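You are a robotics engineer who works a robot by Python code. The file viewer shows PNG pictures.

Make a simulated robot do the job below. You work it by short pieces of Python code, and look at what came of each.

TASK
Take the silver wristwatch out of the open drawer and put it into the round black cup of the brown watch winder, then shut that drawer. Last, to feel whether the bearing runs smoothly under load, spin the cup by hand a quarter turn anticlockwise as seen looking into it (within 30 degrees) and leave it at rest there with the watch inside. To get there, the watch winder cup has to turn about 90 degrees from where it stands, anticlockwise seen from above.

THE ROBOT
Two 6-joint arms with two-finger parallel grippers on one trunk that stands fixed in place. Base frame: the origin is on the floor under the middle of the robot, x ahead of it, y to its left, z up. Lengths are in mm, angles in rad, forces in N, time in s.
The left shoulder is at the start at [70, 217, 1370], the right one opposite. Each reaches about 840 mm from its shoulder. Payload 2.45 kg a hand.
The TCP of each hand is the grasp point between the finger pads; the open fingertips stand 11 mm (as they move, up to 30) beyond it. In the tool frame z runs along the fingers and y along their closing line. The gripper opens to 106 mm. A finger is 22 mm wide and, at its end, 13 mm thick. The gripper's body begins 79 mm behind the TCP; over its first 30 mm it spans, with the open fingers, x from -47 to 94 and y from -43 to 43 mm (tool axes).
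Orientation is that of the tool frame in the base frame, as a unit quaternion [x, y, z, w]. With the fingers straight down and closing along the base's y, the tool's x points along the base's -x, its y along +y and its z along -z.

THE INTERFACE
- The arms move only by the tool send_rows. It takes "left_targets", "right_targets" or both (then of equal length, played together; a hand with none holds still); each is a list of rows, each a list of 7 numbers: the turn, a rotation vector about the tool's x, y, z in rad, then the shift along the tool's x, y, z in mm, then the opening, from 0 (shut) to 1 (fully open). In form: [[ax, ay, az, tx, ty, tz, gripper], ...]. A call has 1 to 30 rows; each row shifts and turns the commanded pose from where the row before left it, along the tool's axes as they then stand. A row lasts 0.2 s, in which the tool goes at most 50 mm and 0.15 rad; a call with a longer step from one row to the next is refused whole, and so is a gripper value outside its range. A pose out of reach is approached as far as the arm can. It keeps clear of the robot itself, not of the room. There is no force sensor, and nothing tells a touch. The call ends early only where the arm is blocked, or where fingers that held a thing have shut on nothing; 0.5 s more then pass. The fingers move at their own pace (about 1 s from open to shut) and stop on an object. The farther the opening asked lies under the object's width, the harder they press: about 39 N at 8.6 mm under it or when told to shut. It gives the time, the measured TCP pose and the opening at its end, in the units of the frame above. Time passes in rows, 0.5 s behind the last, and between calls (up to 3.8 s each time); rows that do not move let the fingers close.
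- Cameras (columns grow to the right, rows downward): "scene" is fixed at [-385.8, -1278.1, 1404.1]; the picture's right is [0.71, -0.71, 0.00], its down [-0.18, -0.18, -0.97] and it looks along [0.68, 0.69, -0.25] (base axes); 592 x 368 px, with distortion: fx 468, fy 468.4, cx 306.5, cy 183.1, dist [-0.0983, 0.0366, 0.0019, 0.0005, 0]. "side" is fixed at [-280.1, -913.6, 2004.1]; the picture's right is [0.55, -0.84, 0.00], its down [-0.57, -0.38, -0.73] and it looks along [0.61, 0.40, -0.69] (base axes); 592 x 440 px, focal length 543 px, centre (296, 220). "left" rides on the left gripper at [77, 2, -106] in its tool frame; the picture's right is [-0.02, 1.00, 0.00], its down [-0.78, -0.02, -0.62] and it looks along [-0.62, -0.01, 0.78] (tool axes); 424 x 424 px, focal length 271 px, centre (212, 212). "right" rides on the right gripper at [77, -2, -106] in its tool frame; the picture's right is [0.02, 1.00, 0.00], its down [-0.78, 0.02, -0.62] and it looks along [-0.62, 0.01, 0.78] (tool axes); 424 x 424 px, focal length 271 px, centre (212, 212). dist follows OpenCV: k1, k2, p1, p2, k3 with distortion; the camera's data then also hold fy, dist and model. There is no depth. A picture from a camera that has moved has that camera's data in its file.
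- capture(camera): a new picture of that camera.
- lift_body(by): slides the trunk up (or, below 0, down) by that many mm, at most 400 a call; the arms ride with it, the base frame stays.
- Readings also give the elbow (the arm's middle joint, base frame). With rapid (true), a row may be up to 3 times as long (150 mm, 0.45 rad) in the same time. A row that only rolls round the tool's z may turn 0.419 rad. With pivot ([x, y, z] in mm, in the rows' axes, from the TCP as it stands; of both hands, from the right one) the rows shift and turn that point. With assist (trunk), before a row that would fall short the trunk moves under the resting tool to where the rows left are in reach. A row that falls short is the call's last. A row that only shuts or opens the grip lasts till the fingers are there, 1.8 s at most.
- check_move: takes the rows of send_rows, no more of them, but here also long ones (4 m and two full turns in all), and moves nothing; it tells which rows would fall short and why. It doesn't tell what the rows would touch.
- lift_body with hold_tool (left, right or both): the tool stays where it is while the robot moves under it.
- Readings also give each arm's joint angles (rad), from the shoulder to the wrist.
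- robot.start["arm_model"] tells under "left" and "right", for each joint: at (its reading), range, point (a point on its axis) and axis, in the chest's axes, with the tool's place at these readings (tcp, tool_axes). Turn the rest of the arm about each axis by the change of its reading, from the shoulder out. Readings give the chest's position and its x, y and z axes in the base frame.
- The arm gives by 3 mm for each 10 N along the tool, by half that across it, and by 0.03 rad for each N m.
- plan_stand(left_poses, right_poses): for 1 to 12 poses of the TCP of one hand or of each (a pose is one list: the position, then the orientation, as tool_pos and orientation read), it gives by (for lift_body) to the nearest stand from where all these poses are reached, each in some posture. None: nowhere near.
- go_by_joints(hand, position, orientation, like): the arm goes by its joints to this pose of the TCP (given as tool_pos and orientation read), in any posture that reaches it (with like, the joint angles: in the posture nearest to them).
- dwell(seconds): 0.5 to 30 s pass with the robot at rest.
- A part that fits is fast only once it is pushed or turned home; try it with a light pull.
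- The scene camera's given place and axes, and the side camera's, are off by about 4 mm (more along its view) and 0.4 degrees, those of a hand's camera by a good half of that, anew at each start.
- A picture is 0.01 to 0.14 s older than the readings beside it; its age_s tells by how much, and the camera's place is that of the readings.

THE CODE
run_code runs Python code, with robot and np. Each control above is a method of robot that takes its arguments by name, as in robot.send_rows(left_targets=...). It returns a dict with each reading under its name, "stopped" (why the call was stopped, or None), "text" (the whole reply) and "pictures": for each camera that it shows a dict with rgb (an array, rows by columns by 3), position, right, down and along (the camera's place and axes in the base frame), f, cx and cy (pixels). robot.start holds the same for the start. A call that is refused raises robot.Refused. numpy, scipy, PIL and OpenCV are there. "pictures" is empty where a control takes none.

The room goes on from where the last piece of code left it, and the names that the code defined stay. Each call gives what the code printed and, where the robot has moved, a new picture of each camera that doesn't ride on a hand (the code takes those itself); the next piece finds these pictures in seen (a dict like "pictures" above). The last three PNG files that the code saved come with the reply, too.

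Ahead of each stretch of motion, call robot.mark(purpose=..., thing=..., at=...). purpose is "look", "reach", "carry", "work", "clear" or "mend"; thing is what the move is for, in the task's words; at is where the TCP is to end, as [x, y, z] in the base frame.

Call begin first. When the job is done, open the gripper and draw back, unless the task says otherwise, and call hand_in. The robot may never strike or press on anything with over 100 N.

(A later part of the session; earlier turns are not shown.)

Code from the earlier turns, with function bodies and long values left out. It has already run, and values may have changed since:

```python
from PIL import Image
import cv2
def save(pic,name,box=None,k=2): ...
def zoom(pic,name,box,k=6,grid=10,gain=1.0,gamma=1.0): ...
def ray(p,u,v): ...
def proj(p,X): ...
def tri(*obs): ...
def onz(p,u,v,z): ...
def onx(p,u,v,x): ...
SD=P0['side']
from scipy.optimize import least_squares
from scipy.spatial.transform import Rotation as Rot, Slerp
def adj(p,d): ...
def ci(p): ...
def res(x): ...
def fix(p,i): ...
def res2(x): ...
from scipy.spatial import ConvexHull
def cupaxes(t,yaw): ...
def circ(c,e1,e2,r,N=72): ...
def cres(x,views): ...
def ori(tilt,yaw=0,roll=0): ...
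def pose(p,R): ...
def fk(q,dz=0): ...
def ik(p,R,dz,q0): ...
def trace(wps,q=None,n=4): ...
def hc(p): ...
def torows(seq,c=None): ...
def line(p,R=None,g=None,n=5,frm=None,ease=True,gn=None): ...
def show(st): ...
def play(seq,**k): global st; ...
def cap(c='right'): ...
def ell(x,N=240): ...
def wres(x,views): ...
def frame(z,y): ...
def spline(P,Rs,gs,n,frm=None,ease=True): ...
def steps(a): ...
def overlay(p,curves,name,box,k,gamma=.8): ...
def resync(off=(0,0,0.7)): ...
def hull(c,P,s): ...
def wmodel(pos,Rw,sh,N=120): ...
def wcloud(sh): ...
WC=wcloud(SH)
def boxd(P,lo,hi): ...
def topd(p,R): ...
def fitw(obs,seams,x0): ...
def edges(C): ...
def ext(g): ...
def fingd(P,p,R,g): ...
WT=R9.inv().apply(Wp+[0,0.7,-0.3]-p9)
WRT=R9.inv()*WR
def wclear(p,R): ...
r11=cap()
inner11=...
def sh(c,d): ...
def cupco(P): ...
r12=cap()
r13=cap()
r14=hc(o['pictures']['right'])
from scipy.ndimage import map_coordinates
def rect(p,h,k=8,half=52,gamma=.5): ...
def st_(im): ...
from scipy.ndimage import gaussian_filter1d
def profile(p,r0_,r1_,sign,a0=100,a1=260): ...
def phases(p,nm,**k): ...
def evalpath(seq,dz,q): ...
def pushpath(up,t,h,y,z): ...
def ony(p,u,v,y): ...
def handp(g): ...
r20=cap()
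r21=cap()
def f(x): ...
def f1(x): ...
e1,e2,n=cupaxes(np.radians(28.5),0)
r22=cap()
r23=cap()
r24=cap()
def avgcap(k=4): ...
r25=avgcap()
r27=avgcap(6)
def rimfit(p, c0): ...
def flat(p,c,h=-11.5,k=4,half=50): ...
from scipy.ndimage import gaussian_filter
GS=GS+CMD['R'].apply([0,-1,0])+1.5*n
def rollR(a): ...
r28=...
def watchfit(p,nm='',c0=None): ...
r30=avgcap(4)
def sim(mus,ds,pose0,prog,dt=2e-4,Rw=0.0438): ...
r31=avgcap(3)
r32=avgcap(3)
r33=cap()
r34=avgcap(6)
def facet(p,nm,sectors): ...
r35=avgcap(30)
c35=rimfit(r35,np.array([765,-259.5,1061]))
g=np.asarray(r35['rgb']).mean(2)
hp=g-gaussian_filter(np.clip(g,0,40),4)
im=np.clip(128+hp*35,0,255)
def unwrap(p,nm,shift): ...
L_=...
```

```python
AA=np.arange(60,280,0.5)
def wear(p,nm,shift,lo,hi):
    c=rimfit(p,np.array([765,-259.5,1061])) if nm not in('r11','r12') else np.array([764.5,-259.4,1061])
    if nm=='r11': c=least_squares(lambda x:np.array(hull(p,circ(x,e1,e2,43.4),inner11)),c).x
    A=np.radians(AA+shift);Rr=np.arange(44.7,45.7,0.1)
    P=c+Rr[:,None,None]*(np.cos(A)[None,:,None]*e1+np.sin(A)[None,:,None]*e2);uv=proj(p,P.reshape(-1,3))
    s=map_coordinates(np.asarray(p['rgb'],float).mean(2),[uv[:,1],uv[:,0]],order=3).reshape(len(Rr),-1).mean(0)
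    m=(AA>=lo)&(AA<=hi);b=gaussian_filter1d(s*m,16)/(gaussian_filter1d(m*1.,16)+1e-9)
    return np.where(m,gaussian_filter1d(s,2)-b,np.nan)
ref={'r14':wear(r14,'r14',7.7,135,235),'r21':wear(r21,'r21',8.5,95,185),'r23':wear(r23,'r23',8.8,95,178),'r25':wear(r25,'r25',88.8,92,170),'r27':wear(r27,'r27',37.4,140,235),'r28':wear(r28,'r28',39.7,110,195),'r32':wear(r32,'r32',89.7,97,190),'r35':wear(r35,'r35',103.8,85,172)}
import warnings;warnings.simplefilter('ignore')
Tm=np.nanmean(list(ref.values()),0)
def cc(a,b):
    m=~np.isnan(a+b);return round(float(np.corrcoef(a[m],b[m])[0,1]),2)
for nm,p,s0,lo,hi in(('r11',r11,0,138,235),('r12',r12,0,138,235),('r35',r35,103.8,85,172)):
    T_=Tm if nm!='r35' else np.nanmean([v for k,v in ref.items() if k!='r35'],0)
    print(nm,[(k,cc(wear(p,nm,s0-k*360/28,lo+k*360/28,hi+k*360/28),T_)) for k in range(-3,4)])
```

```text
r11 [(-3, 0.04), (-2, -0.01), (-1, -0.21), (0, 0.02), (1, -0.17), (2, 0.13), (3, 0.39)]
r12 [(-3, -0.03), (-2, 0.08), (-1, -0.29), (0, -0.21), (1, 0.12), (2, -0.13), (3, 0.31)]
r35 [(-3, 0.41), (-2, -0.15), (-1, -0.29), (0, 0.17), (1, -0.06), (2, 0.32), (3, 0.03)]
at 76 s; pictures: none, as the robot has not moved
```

```python
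def wear2(p,nm,shift,lo,hi,off=(1.4,2.5)):
    c=rimfit(p,np.array([765,-259.5,1061])) if nm not in('r11','r12') else np.array([764.5,-259.4,1061])
    if nm=='r11': c=least_squares(lambda x:np.array(hull(p,circ(x,e1,e2,43.4),inner11)),c).x
    A=np.radians(AA+shift);Rr=np.arange(41,49,0.05);m=(AA>=lo)&(AA<=hi)
    P=c+Rr[:,None,None]*(np.cos(A)[None,:,None]*e1+np.sin(A)[None,:,None]*e2);uv=proj(p,P.reshape(-1,3))
    im=map_coordinates(np.asarray(p['rgb'],float)@[.3,.59,.11],[uv[:,1],uv[:,0]],order=3).reshape(len(Rr),-1)
    d=gaussian_filter1d(im,5,axis=0,order=1)[30:70];re=Rr[30+d.argmax(0)]
    u=(AA-AA[m].mean())/50;co=least_squares(lambda c_:np.polyval(c_,u[m])-re[m],[0,0,43.4],loss='soft_l1',f_scale=.15).x;re=np.polyval(co,u)
    s=np.mean([map_coordinates(im,[(re+o-41)/.05,np.arange(len(AA))],order=1) for o in np.linspace(*off,8)],0)
    s=gaussian_filter1d(s,2);s=s-np.polyval(np.polyfit(u[m],s[m],5),u)
    return np.where(m,s,np.nan)
LL=[('r11',r11,0,138,230),('r12',r12,0,138,230),('r13',r13,2.3,135,228),('r14',r14,7.7,132,222),('r20',r20,8.5,98,180),('r21',r21,8.5,98,180),('r22',r22,8.5,98,178),('r23',r23,8.8,98,176),('r24',r24,88.8,92,168),('r25',r25,88.8,92,168),('r27',r27,37.4,140,222),('r28',r28,39.7,116,186),('r31',r31,51.7,116,186),('r32',r32,89.7,100,184),('r35',r35,103.8,86,168)]
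PR={nm:wear2(p,nm,s_,lo,hi) for nm,p,s_,lo,hi in LL}
im=np.full((70*len(LL)+20,1100,3),255,np.uint8)
for a_ in range(80,240,10): cv2.line(im,(int((a_-75)*7),0),(int((a_-75)*7),im.shape[0]),(220,220,220),1);cv2.putText(im,str(a_),(int((a_-75)*7)-10,12),0,.4,(0,0,0),1)
for i,(nm,s) in enumerate(PR.items()):
    m=~np.isnan(s);cv2.polylines(im,[np.c_[(AA[m]-75)*7,55+70*i-s[m]*12].astype(np.int32)],False,(0,0,200),2);cv2.putText(im,nm,(2,55+70*i),0,.5,(200,0,0),1)
Image.fromarray(im).save('a.png')
for nm in PR:
    T_=np.nanmean([v for k,v in PR.items() if k not in(nm,'r11','r12')],0)
    lag=np.arange(-80,81);v=[cc(np.roll(PR[nm],l),T_) for l in lag];print(nm,'best lag',lag[np.argmax(v)]/2,max(v),'k=0,1,2:',v[80],v[80+26],v[80+51])
```

```text
r11 best lag -17.0 0.38 k=0,1,2: -0.24 0.25 -0.29
r12 best lag -2.5 0.3 k=0,1,2: 0.24 -0.1 -0.01
r13 best lag -6.0 0.64 k=0,1,2: -0.11 -0.16 0.29
r14 best lag 5.5 0.68 k=0,1,2: 0.01 -0.35 -0.12
r20 best lag 0.0 0.44 k=0,1,2: 0.44 0.05 -0.04
r21 best lag -12.5 0.44 k=0,1,2: 0.44 0.15 -0.07
r22 best lag -1.0 0.52 k=0,1,2: 0.46 -0.01 0.13
r23 best lag 2.5 0.52 k=0,1,2: 0.14 -0.0 0.11
r24 best lag -0.5 0.74 k=0,1,2: 0.71 0.15 0.34
r25 best lag -0.5 0.76 k=0,1,2: 0.74 0.08 0.41
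r27 best lag -36.0 0.62 k=0,1,2: -0.41 -0.17 0.04
r28 best lag 40.0 0.56 k=0,1,2: -0.24 0.35 -0.3
r31 best lag -21.5 0.41 k=0,1,2: -0.09 0.06 -0.14
r32 best lag -1.0 0.42 k=0,1,2: 0.41 -0.19 0.29
r35 best lag 30.5 0.51 k=0,1,2: 0.2 -0.13 0.22
at 76 s; pictures: a.png
```

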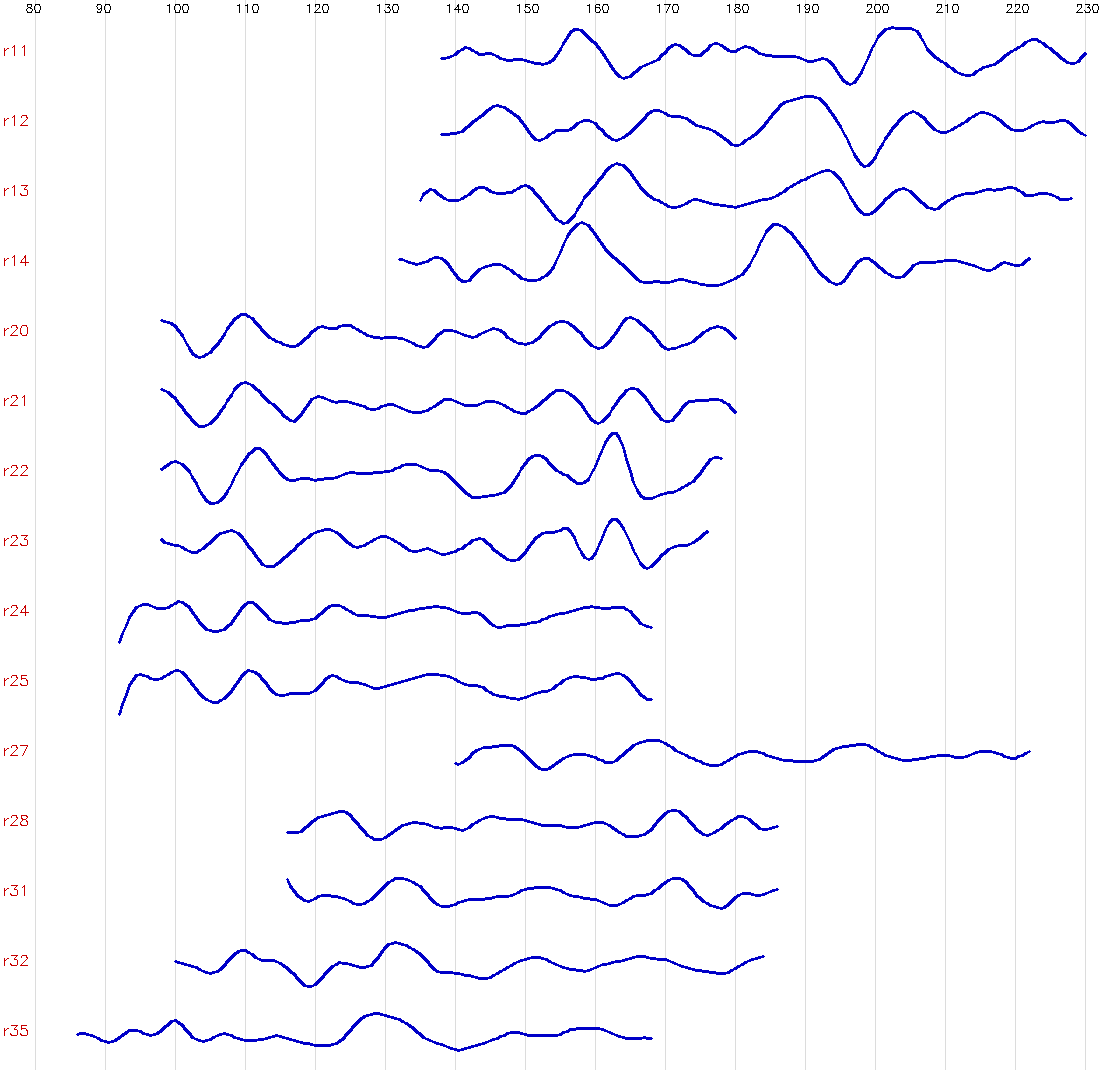

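```python
import time
watchfit(r13,'r13');watchfit(r14,'r14')
rng=np.random.default_rng(0)
Sx=rng.uniform([-26,-32,-19],[33,32,17],(200000,3));Sx=Sx[(np.c_[Sx,np.ones(len(Sx))]@ConvexHull(WC[::3]).equations.T).max(1)<0]*1e-3
com=Sx.mean(0);Cv=np.cov(Sx.T);IB=np.trace(Cv)*np.eye(3)-Cv;IBi=np.linalg.inv(IB)
t=np.radians(np.arange(0,360,22.5));t2=np.radians(np.arange(0,360,30))
VB=np.vstack([np.c_[25*np.cos(t),31.2*np.sin(t),0*t+z] for z in(0,-18.3)]+[np.c_[25*np.cos(t[5:9]),31.2*np.sin(t[5:9]),0*t[5:9]-10]]+[np.c_[0*t2+32.6,16.9*np.cos(t2),16.9*np.sin(t2)-1.2]])*1e-3-com
def drop(K,seed,T=0.75,dt=2.5e-4):
    rng=np.random.default_rng(seed);U=lambda a,b:rng.uniform(a,b,K)
    mu=U(.3,.5);Ic=U(2e-4,1.3e-3);tf=U(.004,.011);vo=U(.01,.1);zc=U(60,350);fl=-U(.0285,.031)
    tcp=np.array([17.4,0.0,27.3])*1e-3+rng.normal(0,.0008,(K,3));RT=np.c_[e1,e2,n].T@ori(29).as_matrix()
    R=RT@Rot.from_rotvec(rng.normal(0,.015,(K,3))).as_matrix()@WRT.as_matrix();p=tcp+RT@WT*1e-3+R@com
    P=p[:,None]+np.einsum('kij,vj->kvi',R,VB);yl=P[:,:,1].max(1)-1e-4;yr=P[:,:,1].min(1)+1e-4;fl=np.minimum(fl,P[:,:,2].min(1))
    v=np.zeros((K,3));w=np.zeros((K,3));a=np.zeros(K);om=np.zeros(K);k=1e5;H=[];vy=rng.normal(0,.01,K)
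    def con(ki,r,pen,nn,u,m):
        un=(u*nn).sum(1);N=np.maximum(0,k*pen-zc[ki]*un);ut=u-un[:,None]*nn;s=np.linalg.norm(ut,axis=1)+1e-9
        return N[:,None]*nn-ut*(np.minimum(m*N,700*s)/s)[:,None]
    for i in range(int(T/dt)):
        r=VB@R.transpose(0,2,1);P=p[:,None]+r;F=np.tile([-4.68,0,-8.62],(K,1));M=np.zeros((K,3));Tc=np.zeros(K);rad=np.hypot(P[...,0],P[...,1])
        sets=[(P[...,2]<fl[:,None],0),((rad>.0437)&(rad<.0467)&(P[...,2]<0),1)]
        if i*dt<.25:
            Q=(P-tcp[:,None])@RT;pad=(np.abs(Q[...,0])<.011)&(Q[...,2]<.0265);op=np.minimum(vo*i*dt/2,.0065)
            sets+=[(pad&(P[...,1]>(yl+op)[:,None]),2),(pad&(P[...,1]<(yr-op)[:,None]),3)]
        for m_,ty in sets:
            ki,vi=np.nonzero(m_)
            if not len(ki): continue
            rr=r[ki,vi];PP=P[ki,vi];u=v[ki]+np.cross(w[ki],rr);nn=np.zeros((len(ki),3))
            if ty<2: u=u-om[ki,None]*np.c_[-PP[:,1],PP[:,0],0*ki]
            if ty==0: nn[:,2]=1;pen=fl[ki]-PP[:,2]
            elif ty==1: nn[:,:2]=-PP[:,:2]/rad[ki,vi,None];pen=np.minimum(rad[ki,vi]-.0437,-PP[:,2])
            elif ty==2: nn[:,1]=-1;pen=PP[:,1]-(yl+op)[ki]
            else: nn[:,1]=1;pen=(yr-op)[ki]-PP[:,1]
            f=con(ki,rr,pen,nn,u,mu[ki] if ty<2 else 1.0);np.add.at(F,ki,f);np.add.at(M,ki,np.cross(rr,f))
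            if ty<2: np.add.at(Tc,ki,-(PP[:,0]*f[:,1]-PP[:,1]*f[:,0]))
        wb=np.einsum('kji,kj->ki',R,w);Mb=np.einsum('kji,kj->ki',R,M);wb+=dt*(Mb-np.cross(wb,wb@IB))@IBi;w=np.einsum('kij,kj->ki',R,wb)
        v+=F*dt;p+=v*dt;R=Rot.from_rotvec(w*dt).as_matrix()@R
        om+=Tc/Ic*dt;om=np.sign(om)*np.maximum(0,np.abs(om)-tf/Ic*dt);a+=om*dt
        if i%80==79: H.append(np.c_[(p-R@com)[:,:2]*1e3,np.degrees(np.arctan2(R[:,1,0],R[:,0,0]))%360,np.degrees(a),R[:,2,2]])
    return np.array(H),np.c_[mu,Ic*1e3,vo]
t0=time.time();H,par=drop(200,1);print(time.time()-t0)
Fi=H[-1];print('final dial pct',np.percentile(Fi[:,2],[5,25,50,75,95]).round(),'cup',np.percentile(Fi[:,3],[0,5,25,50,75,95,100]).round())
for j in np.argsort(np.abs(Fi[:,2]-152.6))[:15]:
    e=((H[:,j,:3]-[-4.3,-2.7,148])/[1,1,3]);it=(e**2).sum(1).argmin();print(Fi[j].round(1),par[j].round(2),'r13-like at',(it+1)*.02,H[it,j].round(1))
```

```text
r13 cup [ 764.3 -260.1 1061.6] ring [-4.5 -1.9] dial 149.7 score 1.05 COM az [173, 166, 163] case corners r [37.9, 41.2]
r14 cup [ 764.3 -260.1 1061.5] ring [-6.3 -3.3] dial 152.8 score 1.05 COM az [183, 175, 171] case corners r [38.3, 43.2]
5.015331506729126
final dial pct [113. 120. 133. 165. 199.] cup [-14.   0.   6.  12.  31.  56.  76.]
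[ -6.8  -4.1 152.3  21.6   1. ] [0.38 0.38 0.1 ] r13-like at 0.32 [ -7.2  -3.3 147.7  17.3   1. ]
[ -6.8  -3.9 153.   23.4   1. ] [0.44 0.99 0.02] r13-like at 0.42 [ -7.1  -3.4 148.6  19.    1. ]
[ -6.8  -3.7 153.2  26.2   1. ] [0.47 0.22 0.03] r13-like at 0.32 [ -7.1  -3.3 149.4  21.9   1. ]
[ -6.9  -3.8 151.4  23.3   1. ] [0.34 0.7  0.09] r13-like at 0.44 [ -7.1  -3.4 149.1  21.    1. ]
[ -6.9  -4.2 151.2  32.9   1. ] [0.34 0.67 0.03] r13-like at 0.38 [ -7.1  -4.  147.8  29.4   1. ]
[ -6.9  -4.  151.2  23.8   1. ] [0.48 0.57 0.02] r13-like at 0.44 [ -7.1  -3.6 148.1  20.6   1. ]
[ -6.7  -4.  154.2  26.6   1. ] [0.37 0.62 0.08] r13-like at 0.4 [ -7.1  -3.4 148.9  21.2   1. ]
[ -7.   -3.7 150.9  23.8   1. ] [0.42 0.31 0.03] r13-like at 0.38 [ -7.1  -3.5 148.5  21.2   1. ]
[ -6.7  -3.9 156.   28.3   1. ] [0.5  0.62 0.03] r13-like at 0.36 [ -7.1  -3.  148.7  20.9   1. ]
[ -7.   -4.3 149.   21.    1. ] [0.34 0.61 0.08] r13-like at 0.42 [ -7.1  -4.1 148.2  20.3   1. ]
[ -7.1  -3.8 148.   21.    1. ] [0.33 1.07 0.08] r13-like at 0.62 [ -7.1  -3.8 148.1  21.    1. ]
[ -6.5  -4.2 157.3  27.1   1. ] [0.39 1.24 0.04] r13-like at 0.38 [ -7.1  -3.2 149.   18.8   1. ]
[ -7.2  -4.4 147.4  22.5   1. ] [0.34 0.42 0.07] r13-like at 0.42 [ -7.1  -4.3 147.9  23.    1. ]
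[ -7.2  -3.8 147.   17.6   1. ] [0.49 0.57 0.04] r13-like at 0.5 [ -7.2  -3.7 147.3  18.2   1. ]
[ -7.2  -4.9 146.6  18.6   1. ] [0.42 0.3  0.05] r13-like at 0.4 [ -7.1  -4.6 147.5  20.    1. ]
at 76 s; pictures: none, as the robot has not moved
```

```python
t0=time.time();Hs=[H];Ps=[par]
for sd_ in range(2,6):
    h,p_=drop(600,sd_);Hs.append(h);Ps.append(p_)
    if time.time()-t0>45: break
HA=np.concatenate(Hs,1);PA=np.vstack(Ps);Fi=HA[-1];print(len(Fi))
ok=(np.abs(Fi[:,2]-152.8)<4)&(np.hypot(Fi[:,0]+6.6,Fi[:,1]+3.4)<1.5)
print('final match',ok.sum(),np.histogram(Fi[ok,3],[-20,2,15,28,41,90])[0],np.sort(Fi[ok,3]).round())
e=(((HA[:,:,:3]-[-5.1,-2.2,149.7])/[0.7,1.2,5])**2).sum(2);it=e.argmin(0);em=e.min(0)
for j in np.argsort(em)[:20]: print(round(em[j],1),'t',round((it[j]+1)*.02,2),HA[it[j],j].round(1),'final',Fi[j].round(1),PA[j].round(2))
```

```text
2600
final match 120 [ 0  0 97 23  0] [15. 19. 19. 20. 20. 20. 20. 20. 21. 21. 21. 21. 21. 22. 22. 22. 22. 22.
 22. 22. 22. 22. 22. 22. 22. 22. 22. 22. 22. 23. 23. 23. 23. 23. 23. 23.
 23. 23. 23. 23. 23. 23. 24. 24. 24. 24. 24. 24. 24. 24. 24. 24. 24. 24.
 24. 24. 24. 24. 25. 25. 25. 25. 25. 25. 25. 25. 25. 25. 25. 25. 26. 26.
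 26. 26. 26. 26. 26. 26. 26. 26. 26. 26. 27. 27. 27. 27. 27. 27. 27. 27.
 27. 27. 27. 27. 27. 27. 28. 28. 28. 28. 28. 28. 28. 29. 29. 29. 29. 29.
 30. 31. 31. 31. 31. 32. 32. 32. 33. 34. 36. 39.]
2.9 t 0.22 [ -4.8  -0.6 145.1   1.2   1. ] final [ -6.6  -2.3 174.5  20.4   1. ] [0.46 1.07 0.08]
3.2 t 0.24 [ -5.8  -0.4 150.6   7.5   1. ] final [ -7.4  -1.3 184.7  35.4   1. ] [0.49 0.64 0.09]
3.7 t 0.22 [ -4.7  -0.  150.6   9.    1. ] final [ -7.2  -0.6 171.5  25.5   1. ] [0.46 0.44 0.02]
3.8 t 0.22 [ -4.1  -0.6 149.2   2.8   1. ] final [ -6.5  -2.6 170.8  12.1   1. ] [0.48 1.27 0.03]
4.2 t 0.26 [ -4.5  -2.8 158.6  -0.7   1. ] final [ -7.2  -1.1 176.9  11.7   1. ] [0.39 0.26 0.09]
5.1 t 0.22 [ -5.7  -2.2 139.1  -3.    1. ] final [ -7.2  -4.4 147.3   4.6   1. ] [0.34 1.12 0.04]
6.1 t 0.28 [ -5.   -4.9 155.    6.5   1. ] final [ -7.3  -0.9 178.   20.1   1. ] [0.49 0.58 0.04]
6.4 t 0.22 [ -5.3   0.5 144.2   2.2   1. ] final [ -6.9  -2.1 183.4  28.3   1. ] [0.46 1.16 0.04]
7.4 t 0.72 [ -6.9  -2.5 152.9  22.3   1. ] final [ -7.   -2.3 151.4  20.9   1. ] [0.35 0.34 0.06]
7.4 t 0.3 [ -7.   -2.3 152.8  15.1   1. ] final [ -6.5  -3.2 165.2  27.2   1. ] [0.44 0.35 0.09]
7.4 t 0.4 [ -6.9  -2.6 153.1  24.2   1. ] final [ -6.1  -4.1 167.9  39.    1. ] [0.32 0.98 0.05]
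7.4 t 0.4 [ -6.9  -2.6 153.   23.6   1. ] final [ -6.   -4.2 168.8  39.3   1. ] [0.33 1.09 0.01]
7.4 t 0.38 [ -6.9  -2.4 153.1  23.4   1. ] final [ -6.4  -3.6 164.   34.2   1. ] [0.35 0.88 0.08]
7.4 t 0.44 [ -6.9  -2.7 152.9  18.9   1. ] final [ -6.6  -3.5 159.5  25.5   1. ] [0.44 1.02 0.07]
7.4 t 0.4 [ -6.9  -2.7 153.5  21.8   1. ] final [ -6.4  -3.7 162.9  31.2   1. ] [0.34 0.95 0.05]
7.4 t 0.4 [ -6.9  -2.5 153.7  23.5   1. ] final [ -6.5  -3.3 161.5  31.1   1. ] [0.4  0.65 0.08]
7.4 t 0.38 [ -6.9  -2.7 152.9  24.    1. ] final [ -6.5  -3.5 160.4  31.5   1. ] [0.32 0.5  0.05]
7.4 t 0.4 [ -6.9  -2.5 153.8  22.3   1. ] final [ -6.3  -3.6 165.   33.4   1. ] [0.48 0.95 0.09]
7.4 t 0.34 [ -7.   -2.5 152.6  22.1   1. ] final [ -6.4  -3.5 163.2  32.7   1. ] [0.45 0.38 0.01]
7.4 t 0.34 [ -7.   -2.4 152.5  19.4   1. ] final [ -6.4  -3.4 163.3  30.1   1. ] [0.47 0.53 0.07]
at 76 s; pictures: none, as the robot has not moved
```

```python
th=np.radians(HA[:,:,2]);cr=np.hypot(HA[:,:,0]+32.6*np.cos(th)-16.9*np.sin(th),HA[:,:,1]+32.6*np.sin(th)+16.9*np.cos(th))
m=(np.abs(HA[:,:,2]-149)<8)&(cr<42.9)&(HA[:,:,4]>.98)
print(m.sum(),'cup angle while still sliding',np.percentile(HA[:,:,3][m],[0,10,50,90,100]).round(1))
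tt=(np.arange(len(HA))+1)*.02
for T_ in(.26,.3,.34):
    m=(np.abs(HA[:,:,2]-149)<3)&(tt[:,None]<=T_+1e-6);print(T_,m.sum(),np.histogram(HA[:,:,3][m],[-30,-4,9,22,35,90])[0])
```

```text
392 cup angle while still sliding [-3.8  0.8  3.3  8.7 17.9]
0.26 564 [  0 389 175   0   0]
0.3 847 [  0 413 428   6   0]
0.34 1101 [  0 419 663  19   0]
at 76 s; pictures: none, as the robot has not moved
```

```python
facet(r35,'r35',[(250,310,43.4),(5,60,46.3),(60,115,46.3)])
END=GS+130*n
robot.mark(purpose='clear',thing='watch winder cup',at=list(map(float,END.round())))
play(line(END,n=6))
r36=avgcap(6);watchfit(r36,'hand clear');facet(r36,'r36',[(180,240,43.4),(240,300,43.4)])
st=robot.dwell(seconds=3)
r37=avgcap(6);watchfit(r37,'3 s later');facet(r37,'r37',[(180,240,43.4),(240,300,43.4)])
zoom(np.hstack([r36['rgb'][0:190,120:310],r37['rgb'][0:190,120:310]]),'a.png',(0,0,380,190),3.5,grid=0,gamma=.6)
sdn=robot.capture(camera='side')['pictures']['side']
zoom(np.hstack([SD['rgb'][90:440,200:545],sdn['rgb'][90:440,200:545]]),'b.png',(0,0,690,350),2.2,grid=0)
```

```text
r35 ['0.6(a0.10,n0.02)', '0.2(a0.03,n0.02)', '1.9(a0.04,n0.02)'] -> 0.9
t 78.0 stopped None pos [703.5, -257.8, 1175.8] cmd [ 702.8 -260.1 1174.3] rot err [0.1 0.2 0. ] gap 106.0 q [0.848, 0.096, 0.0, 1.319, 0.086, -1.667, -1.073] chest [7.0, -0.5, 1385.9]
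hand clear cup [ 762.8 -260.6 1061.7] ring [-10.3   5.6] dial 254.6 score 1.06 COM az [181, 197, 209] case corners r [41.2, 30.4]
r36 ['0.8(a0.08,n0.06)', '1.3(a0.09,n0.05)'] -> 1.1
3 s later cup [ 762.5 -260.5 1061.7] ring [-10.4   5.7] dial 254.3 score 1.06 COM az [180, 197, 209] case corners r [41.3, 30.4]
r37 ['0.6(a0.07,n0.06)', '1.5(a0.09,n0.06)'] -> 1.1
at 81 s; pictures: scene, side, a.png, b.png
```

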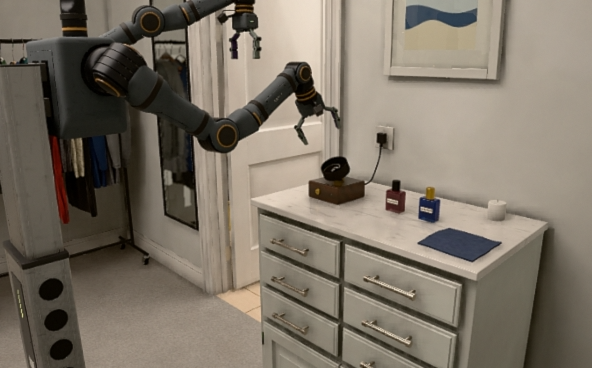

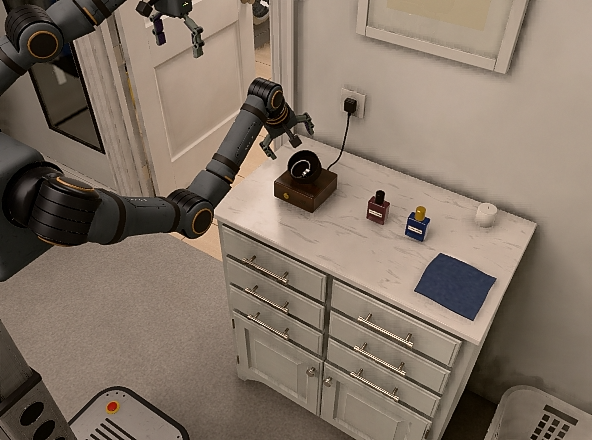

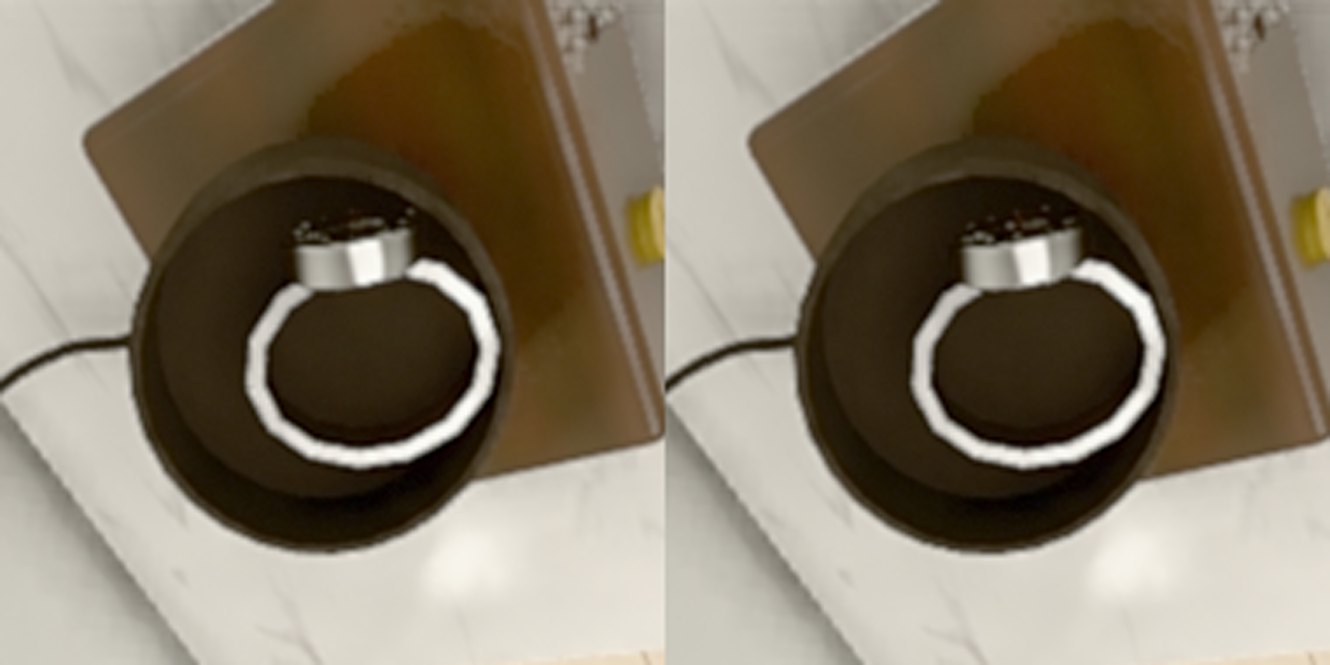

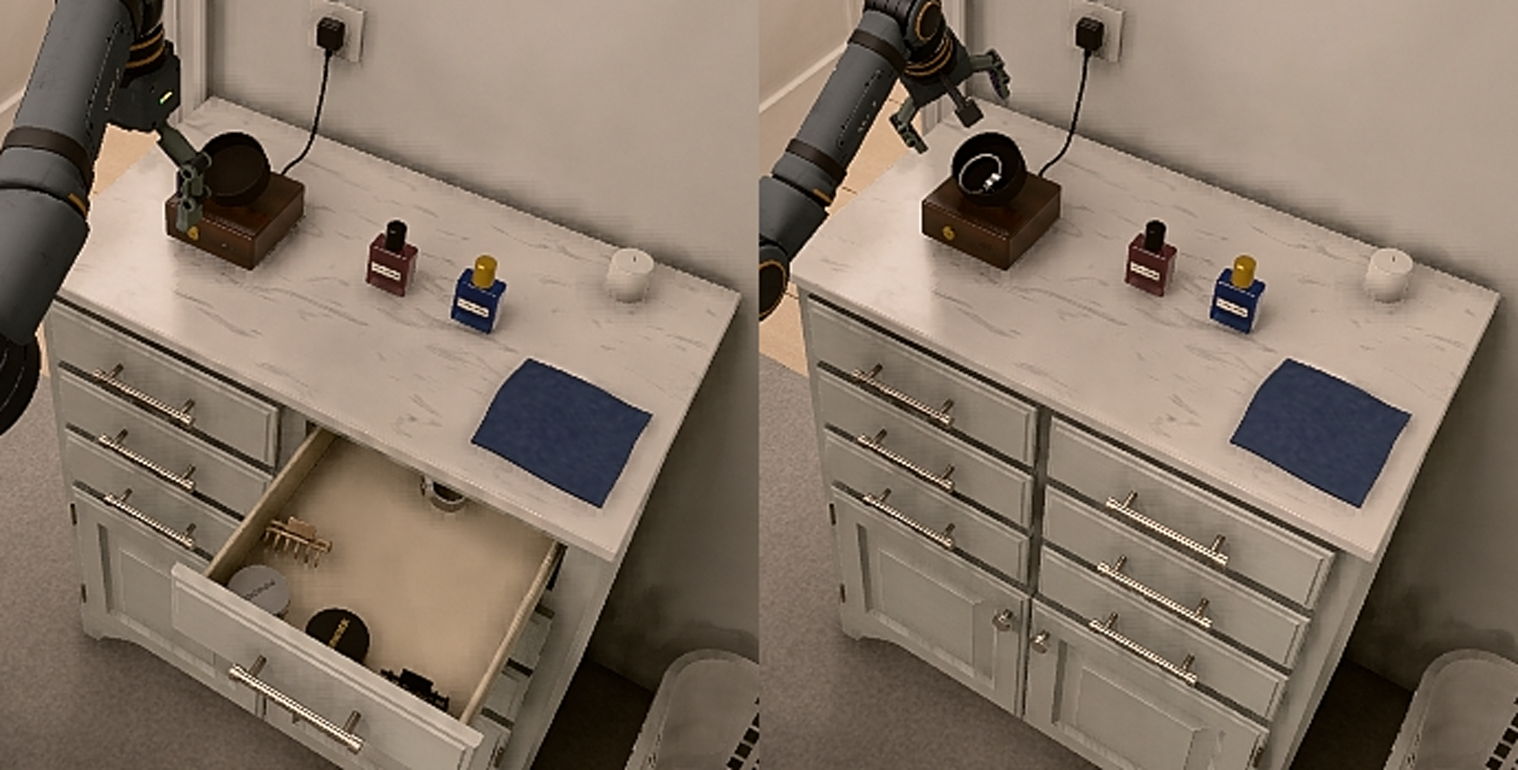

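Request:
hand_in()

```text
Handed in.
```

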